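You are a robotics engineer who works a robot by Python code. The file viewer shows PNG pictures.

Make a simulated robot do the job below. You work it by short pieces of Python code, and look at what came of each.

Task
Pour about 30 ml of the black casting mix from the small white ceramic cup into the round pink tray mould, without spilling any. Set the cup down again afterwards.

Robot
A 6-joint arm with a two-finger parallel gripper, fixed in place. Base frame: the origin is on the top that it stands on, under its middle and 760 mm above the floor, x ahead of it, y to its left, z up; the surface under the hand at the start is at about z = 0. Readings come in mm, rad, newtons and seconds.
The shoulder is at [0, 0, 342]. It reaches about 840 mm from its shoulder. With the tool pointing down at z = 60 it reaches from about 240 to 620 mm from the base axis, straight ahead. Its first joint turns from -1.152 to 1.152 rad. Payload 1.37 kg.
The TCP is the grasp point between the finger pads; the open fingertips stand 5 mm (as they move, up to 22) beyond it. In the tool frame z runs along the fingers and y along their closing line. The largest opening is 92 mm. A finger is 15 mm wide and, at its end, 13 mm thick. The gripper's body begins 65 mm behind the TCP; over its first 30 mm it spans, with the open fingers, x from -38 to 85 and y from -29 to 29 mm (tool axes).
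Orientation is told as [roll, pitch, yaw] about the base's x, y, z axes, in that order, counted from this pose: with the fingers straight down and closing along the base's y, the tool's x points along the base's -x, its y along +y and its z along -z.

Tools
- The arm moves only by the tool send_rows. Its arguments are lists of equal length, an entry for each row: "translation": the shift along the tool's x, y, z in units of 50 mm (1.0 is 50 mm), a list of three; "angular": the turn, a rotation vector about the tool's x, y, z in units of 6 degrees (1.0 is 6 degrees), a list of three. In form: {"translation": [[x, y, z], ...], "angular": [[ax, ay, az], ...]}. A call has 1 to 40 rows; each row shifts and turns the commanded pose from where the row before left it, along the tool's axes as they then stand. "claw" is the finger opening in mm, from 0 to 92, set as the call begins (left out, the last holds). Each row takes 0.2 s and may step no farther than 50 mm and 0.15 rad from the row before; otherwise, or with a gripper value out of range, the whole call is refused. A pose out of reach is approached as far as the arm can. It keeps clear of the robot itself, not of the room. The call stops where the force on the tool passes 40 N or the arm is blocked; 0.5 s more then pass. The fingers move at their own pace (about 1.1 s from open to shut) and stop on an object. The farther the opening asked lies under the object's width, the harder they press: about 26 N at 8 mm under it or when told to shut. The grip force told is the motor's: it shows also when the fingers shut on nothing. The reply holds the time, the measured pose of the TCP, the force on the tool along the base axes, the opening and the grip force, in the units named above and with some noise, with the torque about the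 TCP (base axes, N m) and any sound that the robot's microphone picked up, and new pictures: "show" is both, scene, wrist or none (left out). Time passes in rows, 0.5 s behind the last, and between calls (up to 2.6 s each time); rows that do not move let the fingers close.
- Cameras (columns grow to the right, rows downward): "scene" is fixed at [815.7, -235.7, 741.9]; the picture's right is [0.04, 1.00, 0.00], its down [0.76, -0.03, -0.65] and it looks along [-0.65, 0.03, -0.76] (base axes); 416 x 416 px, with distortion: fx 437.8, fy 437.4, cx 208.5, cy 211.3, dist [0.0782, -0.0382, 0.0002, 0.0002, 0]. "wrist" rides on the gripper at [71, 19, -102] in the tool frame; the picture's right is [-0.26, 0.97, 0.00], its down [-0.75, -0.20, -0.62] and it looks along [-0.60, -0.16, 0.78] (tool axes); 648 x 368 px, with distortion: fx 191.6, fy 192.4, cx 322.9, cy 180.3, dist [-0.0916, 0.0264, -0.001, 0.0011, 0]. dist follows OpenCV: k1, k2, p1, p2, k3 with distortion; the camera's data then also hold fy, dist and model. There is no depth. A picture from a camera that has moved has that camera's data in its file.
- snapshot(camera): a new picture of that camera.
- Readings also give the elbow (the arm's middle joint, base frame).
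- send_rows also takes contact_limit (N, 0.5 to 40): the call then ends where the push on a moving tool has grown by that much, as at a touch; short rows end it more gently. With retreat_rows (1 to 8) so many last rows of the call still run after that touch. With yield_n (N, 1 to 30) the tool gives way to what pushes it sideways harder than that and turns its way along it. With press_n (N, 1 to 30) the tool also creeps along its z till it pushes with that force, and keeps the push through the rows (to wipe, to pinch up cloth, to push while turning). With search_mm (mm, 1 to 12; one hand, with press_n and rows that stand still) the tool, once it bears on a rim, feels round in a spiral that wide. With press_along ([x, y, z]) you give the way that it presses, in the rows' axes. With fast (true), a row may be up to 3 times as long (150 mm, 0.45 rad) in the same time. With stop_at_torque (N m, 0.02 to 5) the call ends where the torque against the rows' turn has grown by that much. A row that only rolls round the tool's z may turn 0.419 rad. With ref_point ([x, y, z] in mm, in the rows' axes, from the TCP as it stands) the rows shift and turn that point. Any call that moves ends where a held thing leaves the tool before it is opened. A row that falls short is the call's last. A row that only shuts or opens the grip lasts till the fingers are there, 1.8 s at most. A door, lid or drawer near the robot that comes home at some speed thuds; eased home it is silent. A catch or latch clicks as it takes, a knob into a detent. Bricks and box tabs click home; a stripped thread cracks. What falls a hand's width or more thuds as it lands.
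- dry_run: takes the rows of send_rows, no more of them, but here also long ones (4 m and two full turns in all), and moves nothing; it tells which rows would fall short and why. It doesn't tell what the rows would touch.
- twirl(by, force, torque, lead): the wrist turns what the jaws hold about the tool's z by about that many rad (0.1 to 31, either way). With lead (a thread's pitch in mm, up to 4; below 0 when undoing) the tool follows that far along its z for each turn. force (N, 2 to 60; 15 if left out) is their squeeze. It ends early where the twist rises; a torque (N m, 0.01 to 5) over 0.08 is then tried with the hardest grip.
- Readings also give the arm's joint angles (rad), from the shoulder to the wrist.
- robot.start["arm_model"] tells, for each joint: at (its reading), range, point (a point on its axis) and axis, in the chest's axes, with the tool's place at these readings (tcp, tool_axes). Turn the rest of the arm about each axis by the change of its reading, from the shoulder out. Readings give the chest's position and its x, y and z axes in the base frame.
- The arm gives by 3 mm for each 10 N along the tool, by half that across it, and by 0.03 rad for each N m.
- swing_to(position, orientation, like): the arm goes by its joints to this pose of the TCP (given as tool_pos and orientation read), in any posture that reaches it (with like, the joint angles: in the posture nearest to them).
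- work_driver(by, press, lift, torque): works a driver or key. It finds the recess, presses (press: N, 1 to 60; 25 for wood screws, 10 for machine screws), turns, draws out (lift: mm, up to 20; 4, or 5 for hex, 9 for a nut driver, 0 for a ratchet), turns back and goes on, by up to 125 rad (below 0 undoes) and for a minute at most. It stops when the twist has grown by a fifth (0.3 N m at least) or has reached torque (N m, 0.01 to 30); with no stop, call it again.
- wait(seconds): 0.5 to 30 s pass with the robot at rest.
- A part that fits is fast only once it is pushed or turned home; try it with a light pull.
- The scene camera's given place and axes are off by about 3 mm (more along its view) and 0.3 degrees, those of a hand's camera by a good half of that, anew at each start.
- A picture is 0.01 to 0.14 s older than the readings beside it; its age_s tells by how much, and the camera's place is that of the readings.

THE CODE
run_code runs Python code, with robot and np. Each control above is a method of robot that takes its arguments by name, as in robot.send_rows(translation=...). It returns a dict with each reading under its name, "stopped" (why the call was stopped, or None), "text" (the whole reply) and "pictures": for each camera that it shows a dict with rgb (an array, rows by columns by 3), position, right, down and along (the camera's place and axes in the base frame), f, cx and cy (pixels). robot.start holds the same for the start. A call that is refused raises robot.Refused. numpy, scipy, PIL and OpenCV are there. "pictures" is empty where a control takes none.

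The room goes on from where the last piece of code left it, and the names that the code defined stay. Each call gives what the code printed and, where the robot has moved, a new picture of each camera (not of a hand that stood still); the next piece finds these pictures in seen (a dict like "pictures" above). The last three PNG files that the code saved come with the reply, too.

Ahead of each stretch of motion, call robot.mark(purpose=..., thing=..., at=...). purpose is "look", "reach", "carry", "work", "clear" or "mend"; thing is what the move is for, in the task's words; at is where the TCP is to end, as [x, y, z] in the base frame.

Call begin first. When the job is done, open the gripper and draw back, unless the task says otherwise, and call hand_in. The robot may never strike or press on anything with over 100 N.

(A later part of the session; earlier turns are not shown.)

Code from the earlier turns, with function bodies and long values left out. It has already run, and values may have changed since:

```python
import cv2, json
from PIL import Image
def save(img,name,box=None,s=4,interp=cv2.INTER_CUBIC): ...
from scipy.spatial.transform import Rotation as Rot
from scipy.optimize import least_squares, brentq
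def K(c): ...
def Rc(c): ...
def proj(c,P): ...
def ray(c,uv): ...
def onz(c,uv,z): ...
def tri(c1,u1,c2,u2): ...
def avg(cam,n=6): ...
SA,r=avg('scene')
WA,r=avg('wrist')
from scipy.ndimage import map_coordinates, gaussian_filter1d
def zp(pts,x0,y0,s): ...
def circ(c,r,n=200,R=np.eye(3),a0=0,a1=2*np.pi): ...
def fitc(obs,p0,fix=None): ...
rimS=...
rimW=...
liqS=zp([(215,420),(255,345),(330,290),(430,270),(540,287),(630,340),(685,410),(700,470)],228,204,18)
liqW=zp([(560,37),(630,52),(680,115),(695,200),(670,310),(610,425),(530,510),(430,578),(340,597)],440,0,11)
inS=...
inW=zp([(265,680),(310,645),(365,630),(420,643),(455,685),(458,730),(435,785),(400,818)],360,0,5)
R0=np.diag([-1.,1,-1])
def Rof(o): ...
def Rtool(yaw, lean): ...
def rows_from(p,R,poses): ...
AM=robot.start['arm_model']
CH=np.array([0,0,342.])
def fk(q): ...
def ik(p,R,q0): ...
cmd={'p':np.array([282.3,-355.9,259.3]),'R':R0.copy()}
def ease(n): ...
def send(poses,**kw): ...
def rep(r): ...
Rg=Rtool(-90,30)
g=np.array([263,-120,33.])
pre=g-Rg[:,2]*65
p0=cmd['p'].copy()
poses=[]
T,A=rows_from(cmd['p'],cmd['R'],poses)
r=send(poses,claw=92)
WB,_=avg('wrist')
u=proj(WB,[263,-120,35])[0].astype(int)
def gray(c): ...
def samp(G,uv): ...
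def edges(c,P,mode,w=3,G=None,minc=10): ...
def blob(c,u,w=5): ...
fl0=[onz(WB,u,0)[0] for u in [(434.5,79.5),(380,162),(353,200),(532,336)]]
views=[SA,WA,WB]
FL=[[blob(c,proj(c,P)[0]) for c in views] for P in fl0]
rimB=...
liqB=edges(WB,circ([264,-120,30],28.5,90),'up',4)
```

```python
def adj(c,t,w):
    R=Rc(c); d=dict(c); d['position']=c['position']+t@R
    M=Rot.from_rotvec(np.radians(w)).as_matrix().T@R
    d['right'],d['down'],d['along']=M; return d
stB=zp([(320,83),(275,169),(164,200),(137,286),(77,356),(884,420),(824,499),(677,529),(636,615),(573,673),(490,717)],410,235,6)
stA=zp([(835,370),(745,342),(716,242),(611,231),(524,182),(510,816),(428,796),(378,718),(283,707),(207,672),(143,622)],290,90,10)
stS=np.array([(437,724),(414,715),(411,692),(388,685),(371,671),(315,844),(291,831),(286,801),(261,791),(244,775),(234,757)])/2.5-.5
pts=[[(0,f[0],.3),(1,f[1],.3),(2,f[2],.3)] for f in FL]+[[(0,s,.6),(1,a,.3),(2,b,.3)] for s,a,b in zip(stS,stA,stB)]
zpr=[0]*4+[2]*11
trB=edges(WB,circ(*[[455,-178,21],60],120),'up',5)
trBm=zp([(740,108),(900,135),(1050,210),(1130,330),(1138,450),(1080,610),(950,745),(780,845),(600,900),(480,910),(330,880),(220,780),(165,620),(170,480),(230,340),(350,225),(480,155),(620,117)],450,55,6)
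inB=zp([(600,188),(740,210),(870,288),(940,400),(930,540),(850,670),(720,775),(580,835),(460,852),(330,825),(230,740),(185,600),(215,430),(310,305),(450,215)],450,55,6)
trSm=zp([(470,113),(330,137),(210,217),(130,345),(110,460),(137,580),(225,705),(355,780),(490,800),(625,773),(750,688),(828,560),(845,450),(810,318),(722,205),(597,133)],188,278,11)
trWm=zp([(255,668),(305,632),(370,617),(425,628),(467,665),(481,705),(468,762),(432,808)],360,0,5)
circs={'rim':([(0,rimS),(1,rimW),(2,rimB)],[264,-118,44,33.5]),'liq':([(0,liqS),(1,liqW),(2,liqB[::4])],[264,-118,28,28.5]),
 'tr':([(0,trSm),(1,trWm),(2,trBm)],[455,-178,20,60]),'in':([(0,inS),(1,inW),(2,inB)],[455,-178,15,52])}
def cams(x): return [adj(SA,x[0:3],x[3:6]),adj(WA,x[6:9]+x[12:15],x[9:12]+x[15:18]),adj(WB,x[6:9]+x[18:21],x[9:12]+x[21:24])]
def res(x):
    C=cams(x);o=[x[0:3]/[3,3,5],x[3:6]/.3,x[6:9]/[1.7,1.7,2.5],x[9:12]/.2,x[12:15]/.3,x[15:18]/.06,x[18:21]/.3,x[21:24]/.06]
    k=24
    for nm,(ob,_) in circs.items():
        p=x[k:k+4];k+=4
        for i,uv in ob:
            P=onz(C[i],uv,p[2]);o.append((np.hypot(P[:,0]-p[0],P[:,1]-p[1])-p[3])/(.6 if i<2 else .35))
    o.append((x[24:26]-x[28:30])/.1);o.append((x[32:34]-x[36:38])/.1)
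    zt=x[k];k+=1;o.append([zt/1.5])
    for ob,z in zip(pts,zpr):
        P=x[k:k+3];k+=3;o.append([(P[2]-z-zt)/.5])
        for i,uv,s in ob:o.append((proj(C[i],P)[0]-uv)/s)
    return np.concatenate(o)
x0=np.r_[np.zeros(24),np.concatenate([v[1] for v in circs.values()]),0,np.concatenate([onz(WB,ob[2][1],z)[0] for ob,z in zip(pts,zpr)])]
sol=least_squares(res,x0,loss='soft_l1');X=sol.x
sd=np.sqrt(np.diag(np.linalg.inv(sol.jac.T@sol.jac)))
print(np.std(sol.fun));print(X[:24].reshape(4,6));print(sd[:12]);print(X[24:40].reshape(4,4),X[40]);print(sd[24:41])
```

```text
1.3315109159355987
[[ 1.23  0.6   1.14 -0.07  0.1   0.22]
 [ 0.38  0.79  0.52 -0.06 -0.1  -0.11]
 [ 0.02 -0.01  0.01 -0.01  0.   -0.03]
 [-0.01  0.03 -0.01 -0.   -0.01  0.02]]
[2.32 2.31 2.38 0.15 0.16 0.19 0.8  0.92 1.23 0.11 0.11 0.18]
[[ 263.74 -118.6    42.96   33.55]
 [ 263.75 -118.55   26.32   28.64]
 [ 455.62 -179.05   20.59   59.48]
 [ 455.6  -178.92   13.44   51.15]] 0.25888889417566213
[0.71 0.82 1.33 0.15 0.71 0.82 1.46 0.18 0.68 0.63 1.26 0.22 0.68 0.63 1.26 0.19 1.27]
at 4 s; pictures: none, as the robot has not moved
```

```python
C=cams(X);k=24
for nm,(ob,_) in circs.items():
    p=X[k:k+4];k+=4
    for i,uv in ob:
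        P=onz(C[i],uv,p[2]);print(nm,i,(np.hypot(P[:,0]-p[0],P[:,1]-p[1])-p[3]).round(1))
k+=1
for ob in pts:
    P=X[k:k+3];k+=3;print(P,[ (proj(C[i],P)[0]-uv).round(2).tolist() for i,uv,s in ob])
def overlay(c,curves,name,box,s,dots=None,gam=1):
    x0,y0,x1,y1=box
    src=c['fl'] if 'fl' in c else c['rgb'].astype(float)
    im=cv2.resize((255*(src[y0:y1,x0:x1]/255)**gam).astype(np.uint8),None,fx=s,fy=s,interpolation=cv2.INTER_CUBIC)
    cols=[(255,0,0),(0,255,0),(0,200,255),(255,255,0),(255,0,255)]
    for j,P in enumerate(curves):
        for q in (proj(c,P)+.5-[x0,y0])*s: cv2.circle(im,tuple(int(round(a)) for a in q),1,cols[j%5],-1)
    if dots is not None:
        for q in (dots+.5-[x0,y0])*s: cv2.circle(im,tuple(int(round(a)) for a in q),2,(255,128,0),-1)
    Image.fromarray(im).save(name)
cv=[circ(X[24:27],X[27]),circ(X[28:31],X[31]),circ([X[24],X[25],0],26)]
overlay(C[0],cv,'a.png',(228,204,280,256),16);overlay(C[1],cv,'b.png',(440,0,530,70),10);overlay(C[2],cv,'c.png',(275,75,375,175),9)
```

```text
rim 0 [ 0.1  0.5 -0.1  0.   0.5  0.1  0.3  0.7  0.1 -0.1 -0.2  0.4  0.3  0.7  0.7]
rim 1 [-0.3  0.3 -0.4 -0.5 -0.4 -0.3 -0.1 -0.2 -0.5 -0.3 -0.3 -0.3 -0.1]
rim 2 [ 0.1 -0.5 -0.2  0.2  0.1 -0.  -0.2 -0.2  1.5  1.1  0.2 -0.4 -0.2  0.1]
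liq 0 [-0.9 -0.7 -0.1 -0.1 -0.2 -0.6 -0.5 -0.6]
liq 1 [-0.  -0.  -0.2  0.3  0.5  0.7 -0.2 -0.3 -0.6]
liq 2 [-0.1  0.   0.1  0.1  0.2 -0.   0.1  0.2  0.2 -0.2  0.1  0.   0.1  0.   0.  -0.   0.1 -0.  -0.1 -0.   3.5 -0.  -0.2]
tr 0 [ 0.4  0.3 -0.6 -0.8 -0.2  0.2  1.   0.9  0.4 -0.1 -0.7 -0.6  0.   0.3  0.7  0.9]
tr 1 [ 0.9  2.   0.4 -1.9 -3.3 -2.6 -2.1 -2.8]
tr 2 [ 0.1 -0.1  0.2  0.   0.1  1.1  0.9 -0.1 -0.9 -0.5  0.8  0.  -0.7  0.1  0.6 -0.3 -0.4 -0.1]
in 0 [-0.1  0.  -0.7 -0.2 -0.3  0.3  0.2 -0.2 -0.3 -0.1  0.2  0.5]
in 1 [-3.  -0.5  0.2 -0.5 -0.1  1.5  4.6  4.8]
in 2 [ 0.6 -0.1 -0.7 -0.2  0.   0.  -0.3 -0.3  0.   0.6  0.5 -0.2  0.  -0.1  0.9]
[378.18 -95.4    0.53] [[0.09, 0.11], [-0.14, 0.01], [-0.08, -0.01]]
[ 309.06 -164.95    0.35] [[0.02, 0.04], [-0.07, -0.01], [-0.02, -0.03]]
[ 272.36 -201.63    0.07] [[-0.14, 0.07], [0.44, -0.08], [0.06, 0.12]]
[ 449.52 -409.29    0.51] [[-0.08, 0.13], [0.04, -0.32], [0.01, -0.01]]
[ 383.7  -281.25    2.19] [[-0.11, 0.33], [0.13, -0.31], [0.08, 0.08]]
[ 373.99 -298.02    2.07] [[0.41, -0.1], [0.04, -0.07], [0.06, 0.09]]
[ 352.73 -300.83    2.18] [[0.38, -0.35], [-0.08, -0.05], [0.08, 0.0]]
[ 345.7  -319.51    2.07] [[0.14, -0.18], [0.06, -0.07], [0.07, 0.08]]
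[ 332.34 -333.71    2.28] [[-0.01, -0.09], [-0.04, -0.08], [0.06, -0.03]]
[ 474.47 -366.5     2.29] [[-0.06, -0.24], [-0.05, 0.19], [-0.02, -0.05]]
[ 464.28 -383.44    2.2 ] [[0.41, 0.01], [0.0, 0.24], [-0.06, 0.05]]
[ 440.45 -389.35    2.13] [[0.38, -0.25], [-0.06, 0.11], [0.0, 0.01]]
[ 431.85 -408.82    2.23] [[0.06, -0.1], [-0.04, 0.0], [0.02, -0.01]]
[ 419.45 -422.34    2.32] [[0.18, 0.44], [0.07, 0.25], [-0.14, 0.06]]
[ 403.46 -432.16    2.58] [[-0.12, 0.02], [-0.12, 0.19], [-0.06, -0.13]]
at 4 s; pictures: a.png, b.png, c.png
```

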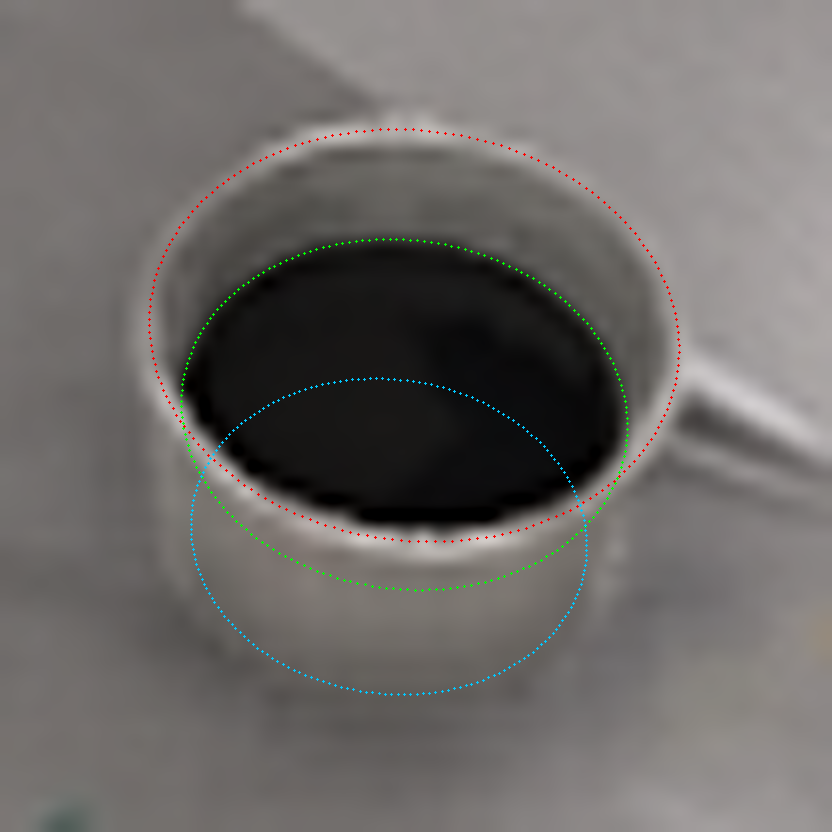

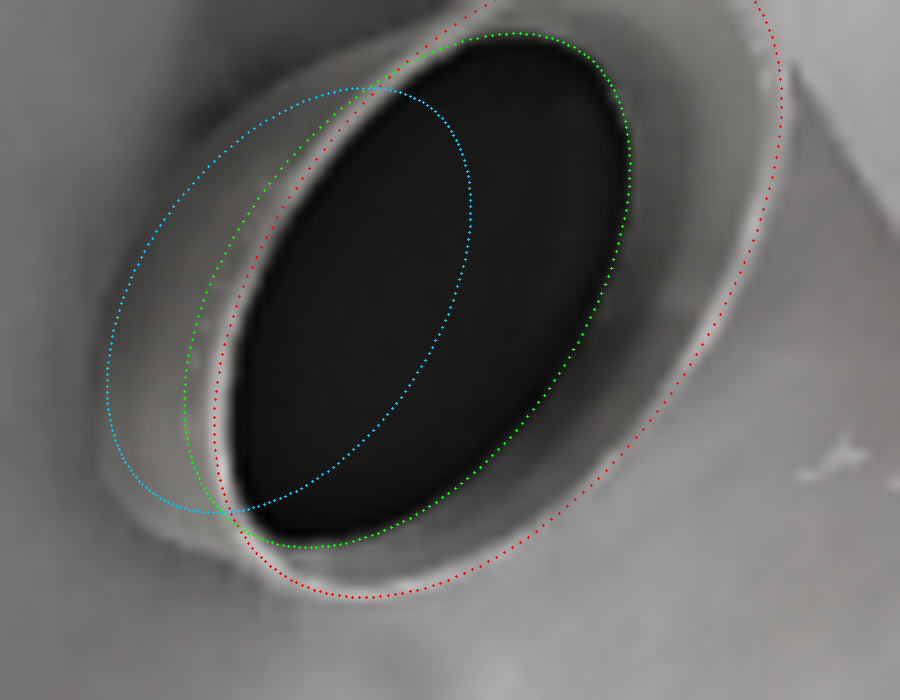

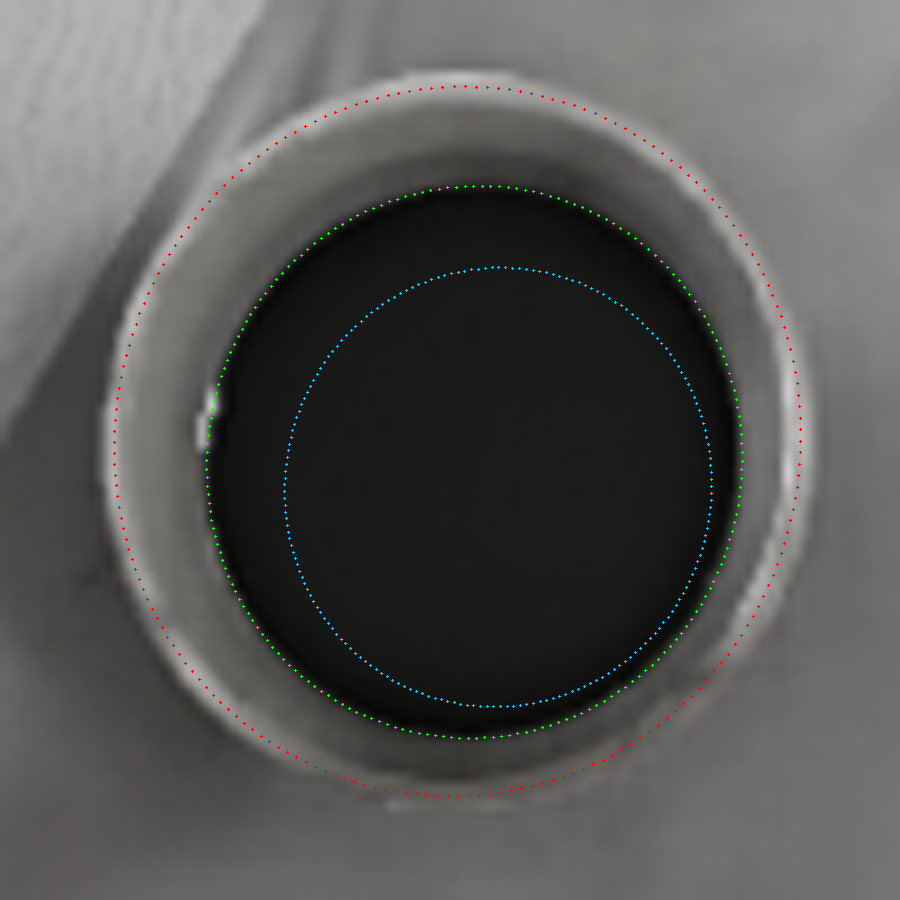

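```python
g=np.array([264.7,-118.0,32.5])
p0=cmd['p'].copy()
robot.mark(purpose='reach',thing='small white ceramic cup',at=g.tolist())
r=send([(p0+(g-p0)*s,Rg) for s in ease(7)]);rep(r)
WC,_=avg('wrist');rC=r
def wadj(c): return adj(c,X[6:9],X[9:12])
e=edges(wadj(WC),circ(X[28:31],X[31],90),'up',3)
f=fitc([(wadj(WC),e)],X[28:32],fix={2:X[30]});print(f)
overlay(wadj(WC),cv,'a.png',(245,80,405,240),6)
if r['stopped'] is None and np.linalg.norm(f[0][:2]-np.array(r['tool_pos'])[:2])<2.0:
    r=send([(g,Rg)]*3,claw=58);rep(r);rD=r
    WD,_=avg('wrist');SD,_=avg('scene',3)
    overlay(wadj(WD),cv,'b.png',(245,80,405,240),6)
    save(SD['rgb'],'c.png',(170,150,300,280),s=7)
```

```text
time_s: 5.9
tool_pos: [265.0, -118.2, 32.3]
orientation: [-0.004, 0.525, -1.571]
ft_force: [0.0, 0.0, -0.2]
torque: [0.0, 0.0, -0.01]
finger_gap: 92.0
grip_force: 0.1
joint angles: [0.681, 1.08, 0.0, 2.129, 0.981, 0.483, -0.108]
elbow: [256.3, -206.9, 482.4]
joints allow a turn about the tool's z of: [3.142, -2.793]
chest position: [0.5, -0.3, 340.8]
chest axes: [[1.0, 0.0, 0.0], [0.0, 1.0, 0.0], [0.0, 0.0, 1.0]]
err [ 0.3 -0.2 -0.2] [0.08 0.2  0.1 ]
(array([ 266.27, -118.49,   26.32,   28.77]), np.float64(0.8740906407821731))
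time_s: 7.2
tool_pos: [264.9, -118.3, 32.5]
orientation: [-0.004, 0.525, -1.571]
ft_force: [-0.4, -0.7, 1.4]
mean force: [-0.29, -0.21, 0.36]
torque: [-0.04, 0.03, 0.0]
finger_gap: 68.7
grip_force: 26.3
joint angles: [0.682, 1.08, 0.0, 2.129, 0.979, 0.483, -0.105]
elbow: [256.3, -206.9, 482.4]
joints allow a turn about the tool's z of: [3.142, -2.793]
chest position: [0.5, -0.3, 340.8]
chest axes: [[1.0, 0.0, 0.0], [0.0, 1.0, 0.0], [0.0, 0.0, 1.0]]
err [ 0.2 -0.3  0. ] [0.08 0.2  0.1 ]
at 7 s; pictures: scene, wrist, a.png, b.png, c.png
```

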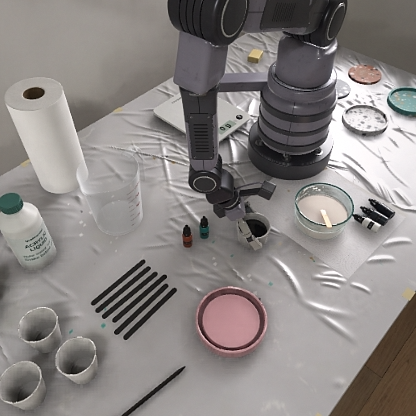

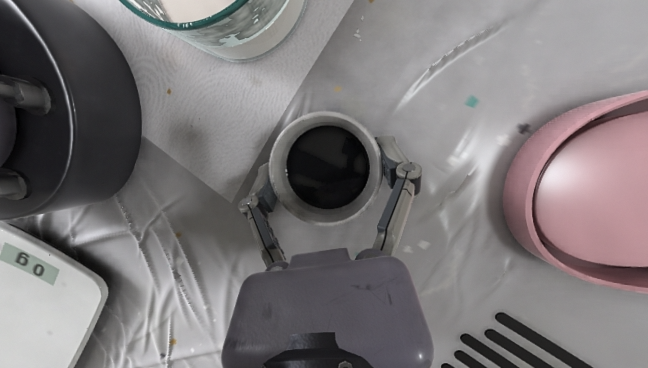

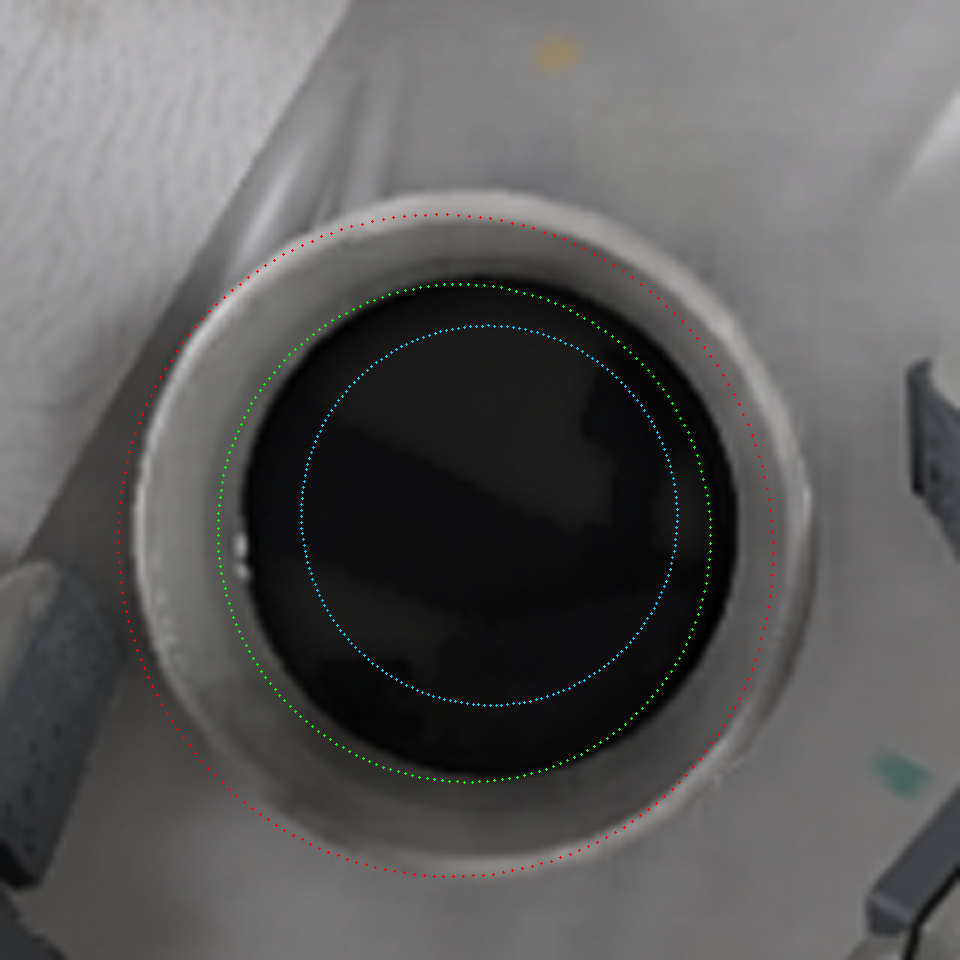

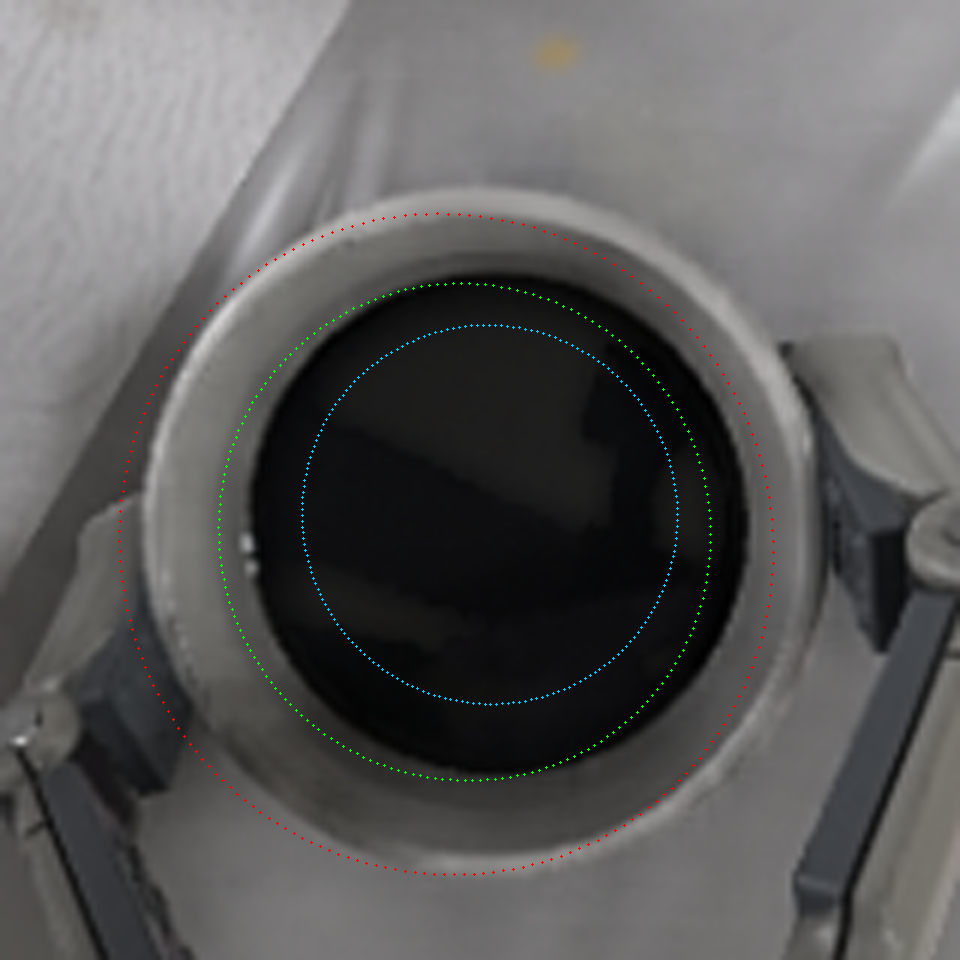

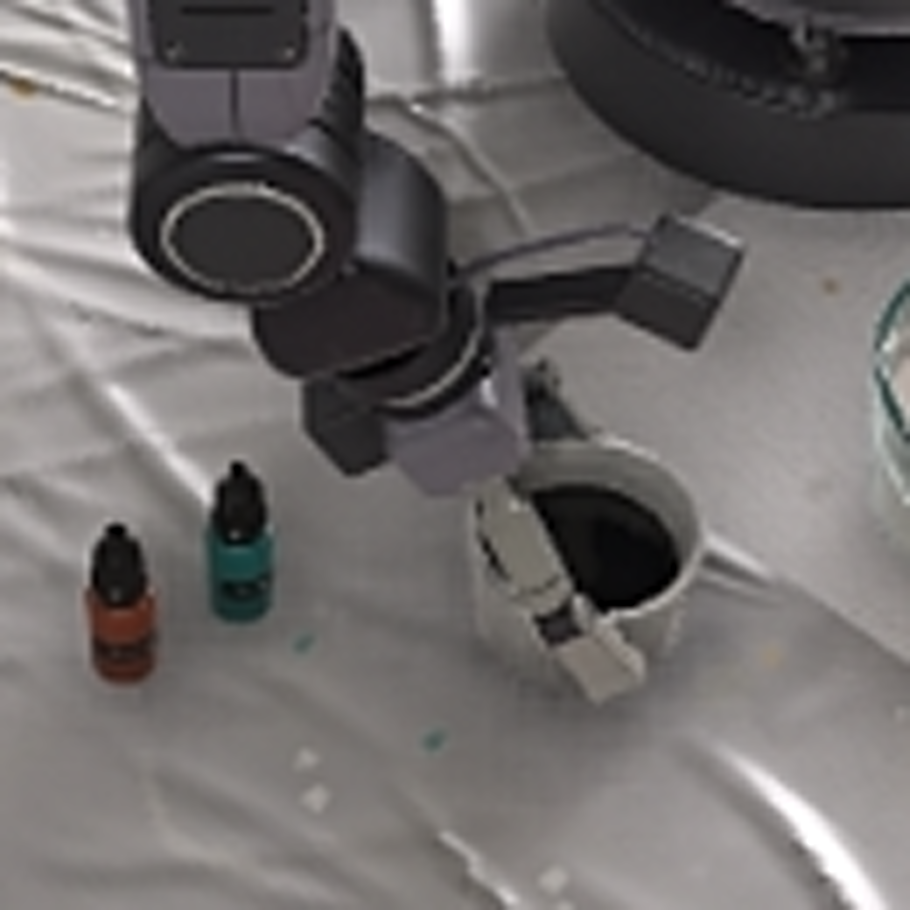

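```python
pp=np.array([456.,-214.,71.])
def bez(P,s):
    P=[np.array(a,float) for a in P]
    while len(P)>1: P=[a+(b-a)*s for a,b in zip(P[:-1],P[1:])]
    return P[0]
ctl=[g,g+[0,0,65],pp+[-70,35,15],pp]
robot.mark(purpose='carry',thing='small white ceramic cup',at=pp.tolist())
r=send([(bez(ctl,s),Rg) for s in ease(16)]);rep(r)
r=robot.wait(seconds=3);print(r['text']);rE=r
WE,_=avg('wrist');SE,_=avg('scene',3)
save(WE['rgb'],'a.png',(245,80,405,240),s=6)
save(SE['rgb'],'c.png',(150,230,300,380),s=6)
overlay(wadj(WE),[circ(X[32:35],X[35]),circ(X[36:39],X[39])],'b.png',(200,0,450,260),4)
```

```text
time_s: 10.7
tool_pos: [455.6, -214.2, 71.5]
orientation: [-0.006, 0.525, -1.571]
ft_force: [-0.5, 0.5, -0.9]
torque: [0.0, 0.01, 0.01]
finger_gap: 68.7
grip_force: 25.6
joint angles: [0.597, 1.225, 0.0, 1.218, 0.489, 1.07, 0.654]
elbow: [286.4, -196.0, 434.6]
joints allow a turn about the tool's z of: [2.269, -3.665]
chest position: [0.5, -0.3, 340.8]
chest axes: [[1.0, 0.0, 0.0], [0.0, 1.0, 0.0], [0.0, 0.0, 1.0]]
err [-0.4 -0.2  0.5] [0.08 0.3  0.16]
time_s: 13.7
tool_pos: [455.4, -214.4, 71.7]
orientation: [-0.004, 0.525, -1.571]
ft_force: [0.3, -0.2, -1.0]
mean force: [0.09, -0.04, -1.77]
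torque: [-0.01, 0.0, 0.0]
finger_gap: 68.7
grip_force: 25.9
joint angles: [0.599, 1.223, 0.0, 1.22, 0.489, 1.07, 0.653]
elbow: [286.1, -195.9, 436.7]
chest position: [0.5, -0.3, 340.8]
chest axes: [[1.0, 0.0, 0.0], [0.0, 1.0, 0.0], [0.0, 0.0, 1.0]]
at 14 s; pictures: scene, wrist, a.png, c.png, b.png
```

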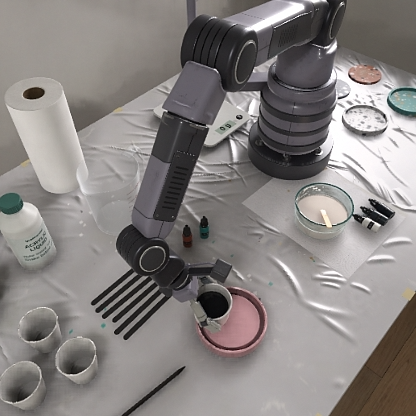

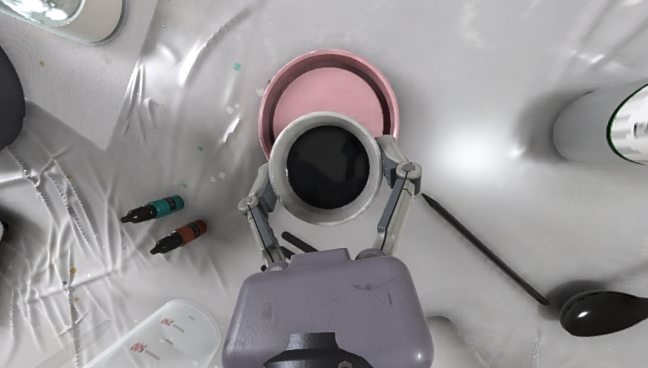

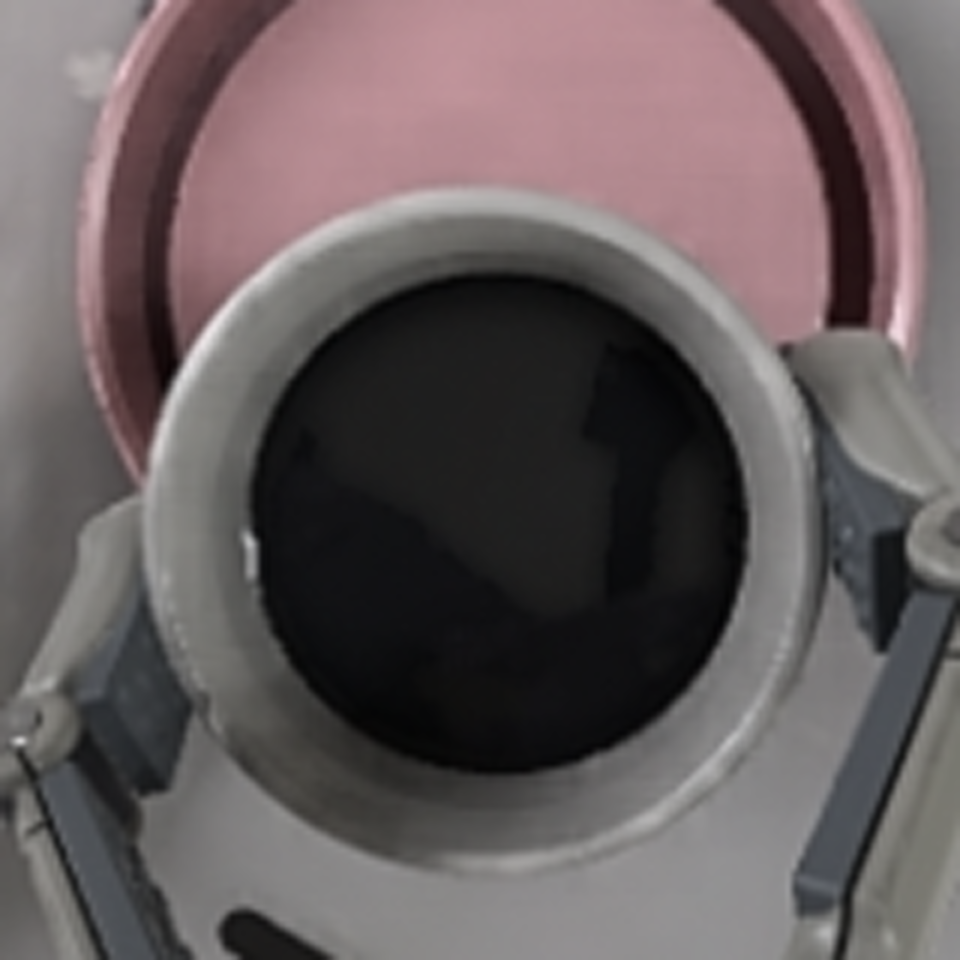

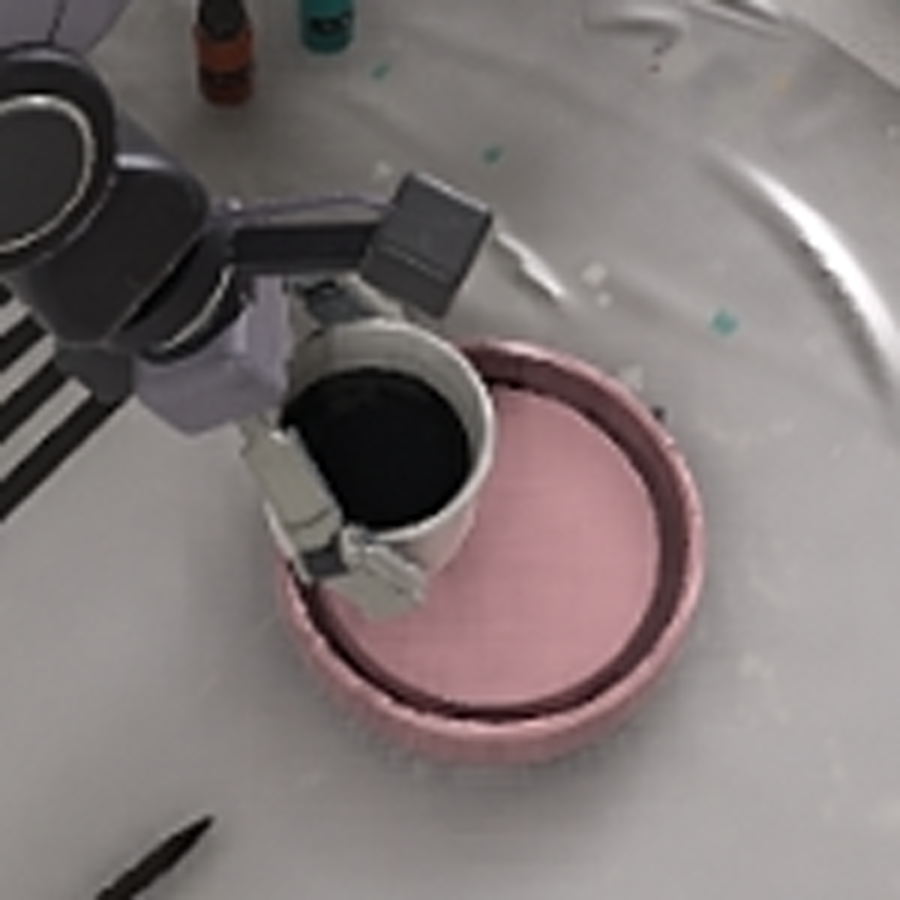

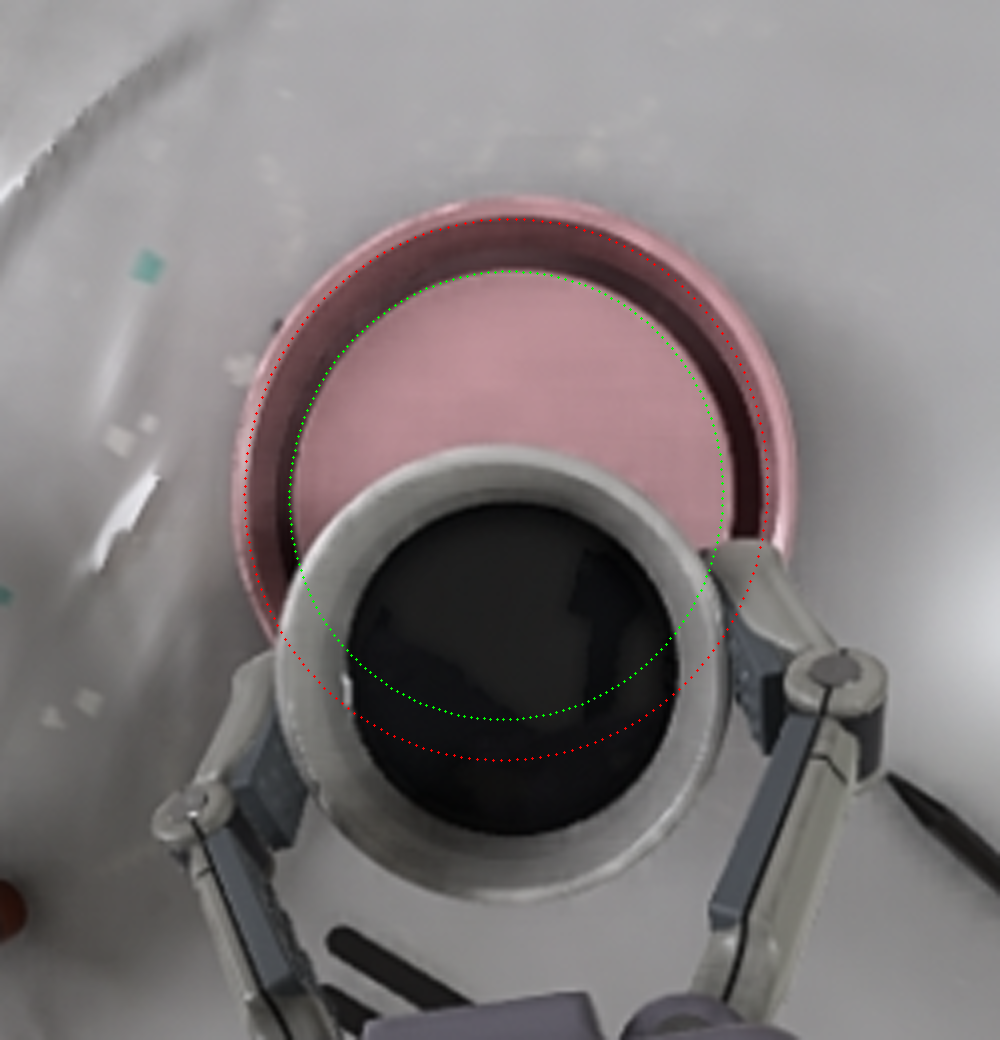

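```python
Fw=[]
for i in range(3):
    r=robot.wait(seconds=4);Fw.append(r['mean force']);print(r['mean force'],r['time_s'])
cE=wadj(WE)
def robust_edge(c,P,mode,w,G=None,minc=10): return edges(c,P,mode,w,G,minc)
zE=rE['tool_pos'][2]-32.4
e=edges(cE,circ([457.5,-214.5,X[30]+zE],28.7,120),'up',3)
fl=fitc([(cE,e)],[457,-214,X[30]+zE,28.7],fix={2:X[30]+zE});print(fl)
Gp=WE['fl'][...,0]-WE['fl'][...,1]
e2=edges(cE,circ([fl[0][0],fl[0][1],X[26]+zE-.5],35,120),'down',2.5,minc=6)
fr=fitc([(cE,e2)],[457,-214,X[26]+zE,35],fix={2:X[26]+zE-.5});print(fr)
overlay(cE,[circ(fr[0][:3],fr[0][3]),circ(fl[0][:3],fl[0][3]),circ(fr[0][:3],32.3)],'a.png',(255,100,395,240),7,dots=e2)
cS=adj(SE,X[0:3],X[3:6])
overlay(cS,[circ(fr[0][:3],fr[0][3]),circ(fl[0][:3],fl[0][3])],'b.png',(185,275,245,340),14)
# volume model
def vol(prof,th,h):
    # prof: (z,r) ; plane: z <= h + y*tan(th)
    z=np.linspace(prof[0][0],prof[-1][0],800);r=np.interp(z,*np.array(prof).T)
    if abs(th)<1e-3: A=np.pi*r*r*np.clip((h-z)/(z[1]-z[0])+.5,0,1)
    else:
        d=np.clip((z-h)/np.tan(np.radians(th))/r,-1,1);A=r*r*(np.arccos(d)-d*np.sqrt(1-d*d))
    return np.trapezoid(A,z)/1000
for prof in ([(4,20),(6,23.5),(10,25.3),(26.3,28.7),(43,32.3)],[(4,25),(8,26.5),(26.3,28.7),(43,32.3)],[(6,15),(8,21),(12,24.5),(26.3,28.7),(43,32.3)]):
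    V0=vol(prof,0,26.3);print(round(V0,1),[(t,round(V0-vol(prof,t,43-32.3*np.tan(np.radians(t))),1)) for t in range(24,62,4)])
```

```text
[-0.05, 0.05, -1.64] 17.7
[0.2, -0.02, -1.73] 21.7
[0.05, -0.08, -1.74] 25.7
(array([ 456.27, -214.69,   65.62,   28.74]), np.float64(0.15872995512248936))
(array([ 456.  , -214.25,   81.76,   34.44]), np.float64(0.3105927745551543))
47.8 [(24, np.float64(-7.8)), (28, np.float64(-1.0)), (32, np.float64(5.9)), (36, np.float64(12.8)), (40, np.float64(19.3)), (44, np.float64(25.0)), (48, np.float64(29.9)), (52, np.float64(34.1)), (56, np.float64(37.6)), (60, np.float64(40.6))]
52.2 [(24, np.float64(-7.6)), (28, np.float64(-0.6)), (32, np.float64(6.7)), (36, np.float64(14.2)), (40, np.float64(21.1)), (44, np.float64(27.1)), (48, np.float64(32.3)), (52, np.float64(36.6)), (56, np.float64(40.4)), (60, np.float64(43.5))]
40.4 [(24, np.float64(-7.9)), (28, np.float64(-1.4)), (32, np.float64(5.1)), (36, np.float64(11.4)), (40, np.float64(17.1)), (44, np.float64(22.0)), (48, np.float64(26.2)), (52, np.float64(29.7)), (56, np.float64(32.7)), (60, np.float64(35.1))]
at 26 s; pictures: scene, wrist, a.png, b.png
```

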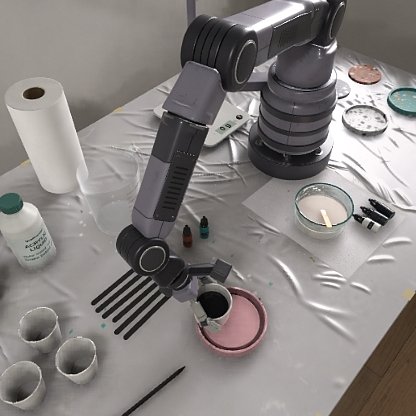

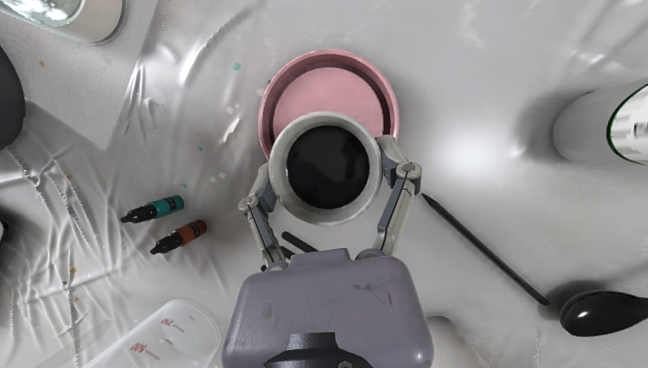

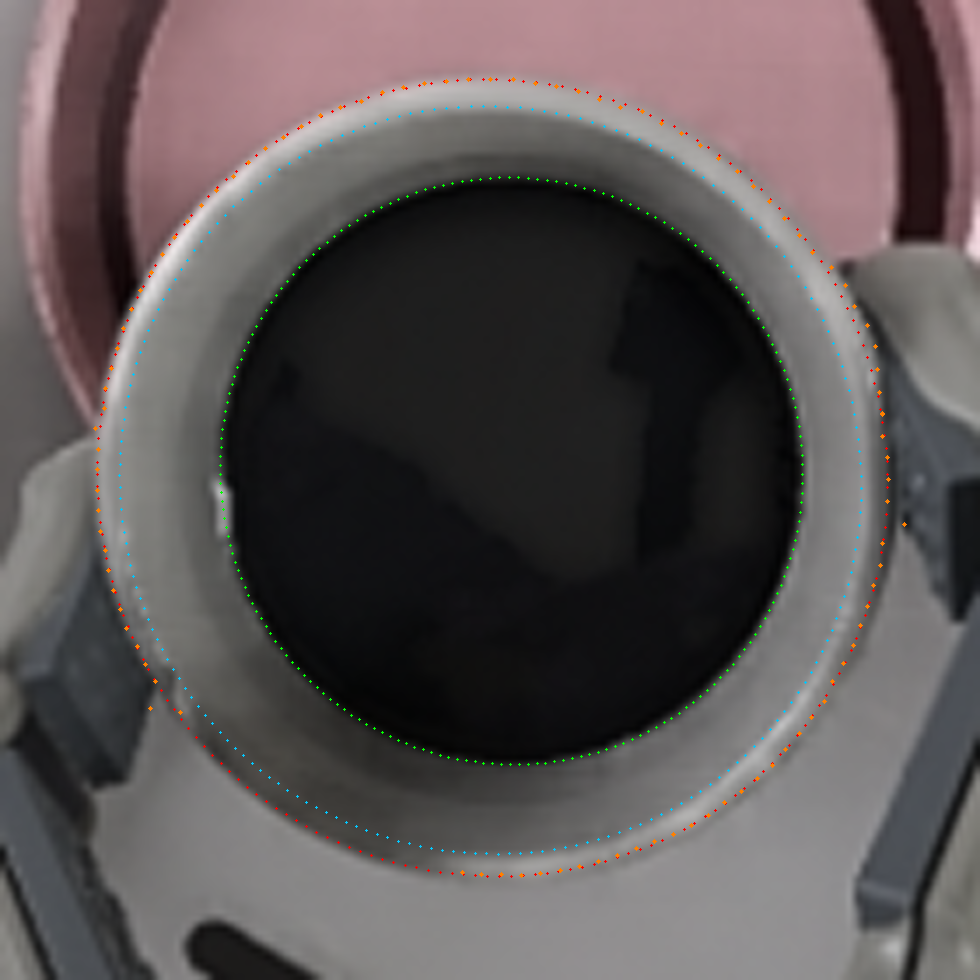

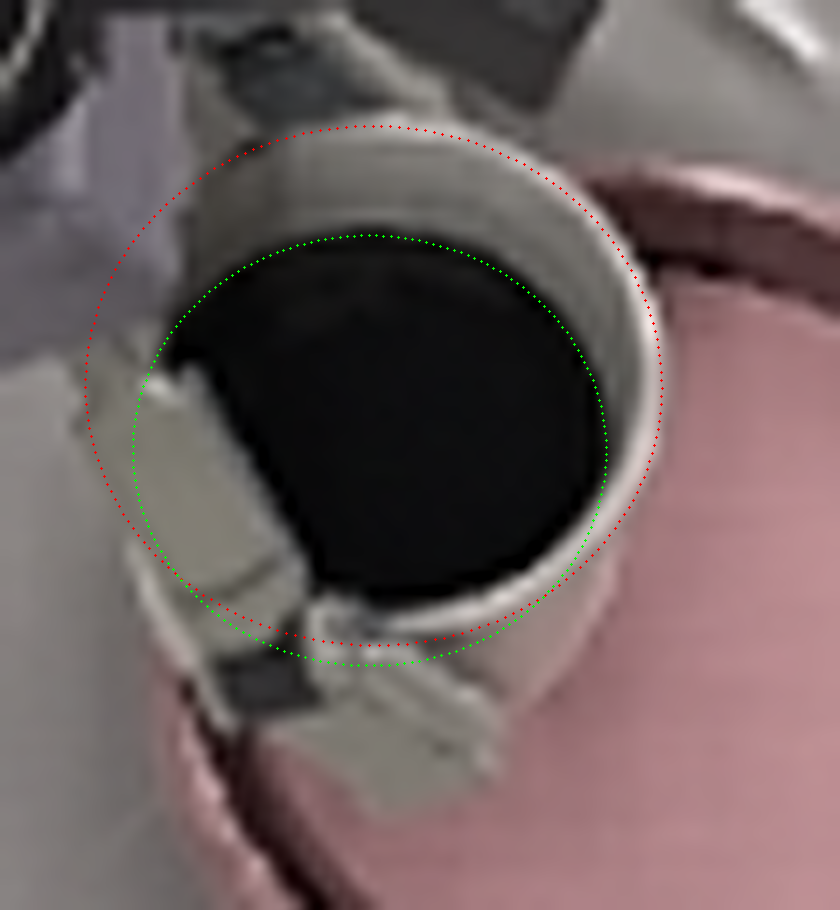

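```python
tilt=0.
def tilt_to(t,n,hold=0):
    global tilt
    poses=[(pp,Rtool(-90,30-(tilt+(t-tilt)*s))) for s in ease(n)]
    poses+= [poses[-1]]*hold
    r=send(poses);tilt=t;return r
robot.mark(purpose='work',thing='pour black casting mix from the cup into the round pink tray mould',at=pp.tolist())
r=tilt_to(26,11);rep(r);rF=r
WF,_=avg('wrist');SF,_=avg('scene',3)
save(WF['rgb'],'a.png',(245,70,405,240),s=6)
save(SF['rgb'],'c.png',(170,260,290,370),s=7)
```

```text
time_s: 28.1
tool_pos: [454.8, -215.0, 72.0]
orientation: [0.003, 0.069, -1.571]
ft_force: [0.5, -0.6, -2.1]
torque: [-0.03, 0.03, 0.01]
finger_gap: 68.7
grip_force: 25.7
joint angles: [0.464, 1.077, 0.0, 1.491, 0.113, 0.607, 1.012]
elbow: [297.0, -149.0, 485.3]
joints allow a turn about the tool's z of: [1.92, -4.014]
chest position: [0.5, -0.3, 340.8]
chest axes: [[1.0, 0.0, 0.0], [0.0, 1.0, 0.0], [0.0, 0.0, 1.0]]
err [-1.2 -1.   1. ] [-0.05 -0.17 -0.02]
at 33 s; pictures: scene, wrist, a.png, c.png
```

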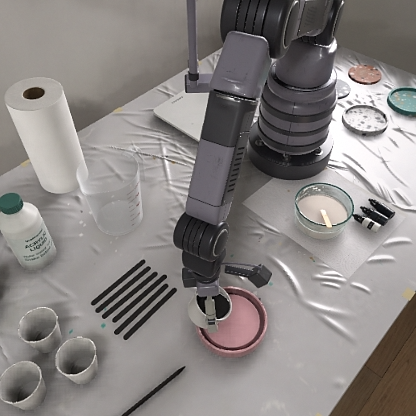

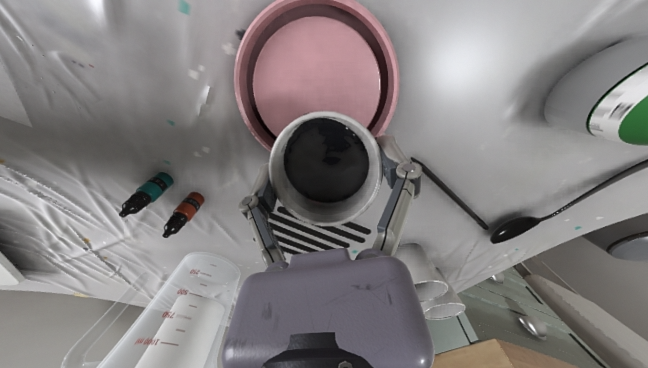

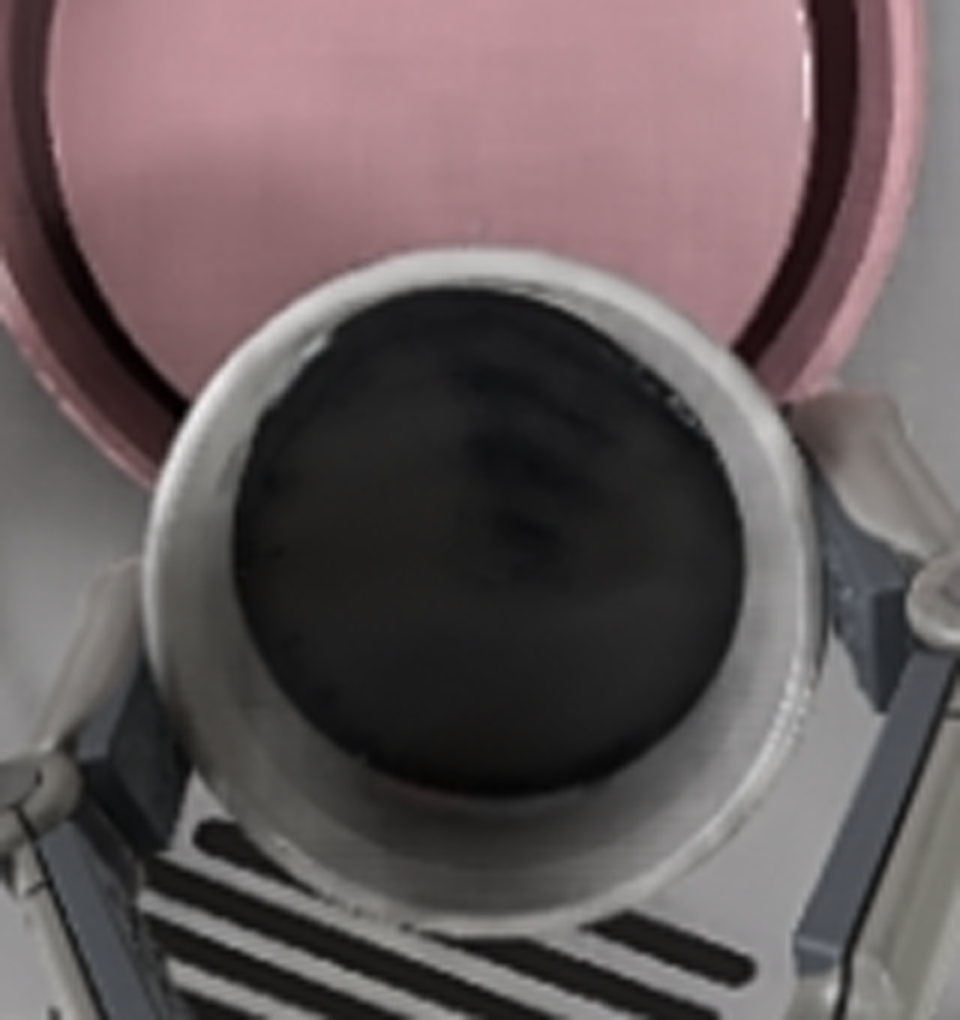

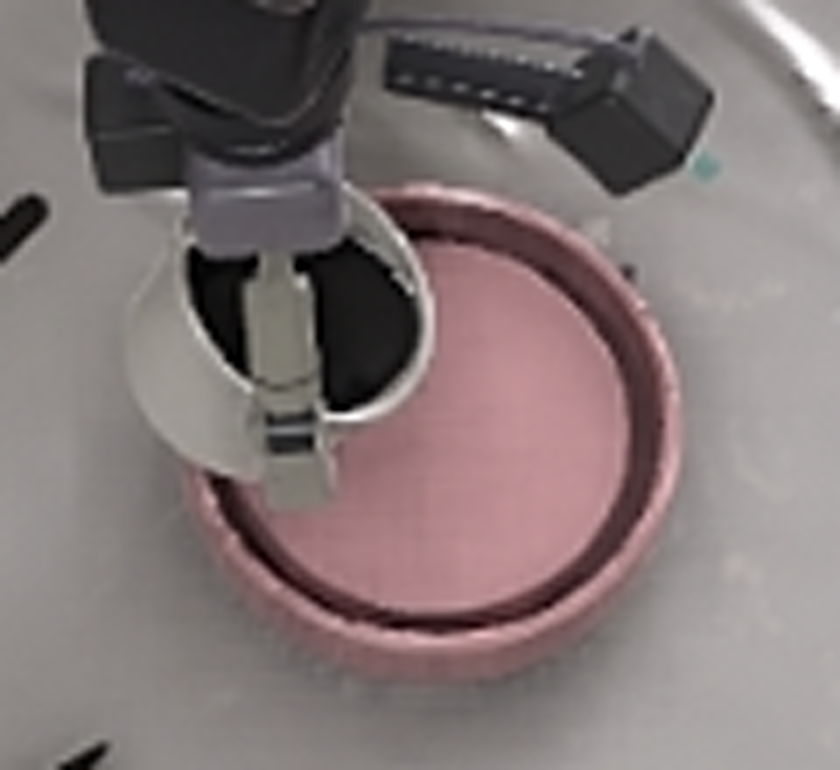

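```python
WF,_=avg('wrist',3)
O=np.array([456.2,-214.6,zE])
cupcam=dict(cE);cupcam['position']=cE['position']-O   # camera in the cup's frame
def incup(W):
    c=dict(cupcam);c['rgb']=W['rgb'];c['fl']=W['fl'] if 'fl' in W else W['rgb'].astype(float)
    up=(Rc(wadj(W))@np.array([0,0,1.]))@Rc(cupcam)
    return c,up
def liqedge(c,seed=None,thr=58,n=120):
    G=gray(c); 
    m=np.zeros(G.shape,np.uint8);cv2.fillPoly(m,[proj(c,circ([0,0,43],33)).round().astype(np.int32)],1)
    B=((G<thr)&(m>0)).astype(np.uint8);B=cv2.morphologyEx(B,cv2.MORPH_OPEN,np.ones((3,3),np.uint8))
    cs,_=cv2.findContours(B,cv2.RETR_EXTERNAL,cv2.CHAIN_APPROX_NONE);k=max(cs,key=cv2.contourArea)[:,0].astype(float)
    k=gaussian_filter1d(k,3,axis=0,mode='wrap')[::2]
    t=np.roll(k,-1,0)-np.roll(k,1,0);t/=np.linalg.norm(t,axis=1)[:,None];nn=np.c_[t[:,1],-t[:,0]];nn*=np.sign(((k-k.mean(0))*nn).sum())
    s=np.arange(-2.5,2.6,.05);V=samp(G,k[:,None]+nn[:,None]*s[None,:,None]);d=gaussian_filter1d(V,8,order=1,axis=1,mode='nearest')
    return k+nn*s[d.argmax(1)][:,None]
def onplane(c,uv,up,h):
    d=ray(c,uv);t=((np.array([0,0,h])-c['position'])@up)/(d@up);return c['position']+d*t[:,None]
def plot(sets,name):
    im=np.full((1000,800,3),255,np.uint8)
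    f=lambda r,z:(int(r*20+20),int(960-z*20))
    for v in range(0,50,5):
        cv2.line(im,f(0,v),f(38,v),(220,220,220));cv2.line(im,f(v,0),f(v,46),(220,220,220));cv2.putText(im,str(v),f(0,v),0,.5,(0,0,0));cv2.putText(im,str(v),f(v,-1),0,.5,(0,0,0))
    cols=[(255,0,0),(0,160,0),(0,0,255),(200,140,0),(200,0,200),(0,0,0)]
    for j,P in enumerate(sets):
        for p in P: cv2.circle(im,f(np.hypot(p[0],p[1]),p[2]),3,cols[j%6],-1 if p[0]>0 else 1)
    Image.fromarray(im).save(name)
c0,u0=incup(WE);e0=liqedge(c0);c1,u1=incup(WF);e1=liqedge(c1);print(u0,u1,np.degrees(np.arccos(u1[2])))
plot([onplane(c0,e0,u0,26.3),onplane(c1,e1,u1,25.7),onplane(c1,e1,u1,24)],'a.png')
overlay(c1,[circ([0,0,42.5],34.45)],'b.png',(255,100,395,240),7,dots=e1,gam=.7)
```

```text
[-0.  0.  1.] [ 0.01 -0.44  0.9 ] 25.944208790261158
at 37 s; pictures: a.png, b.png
```

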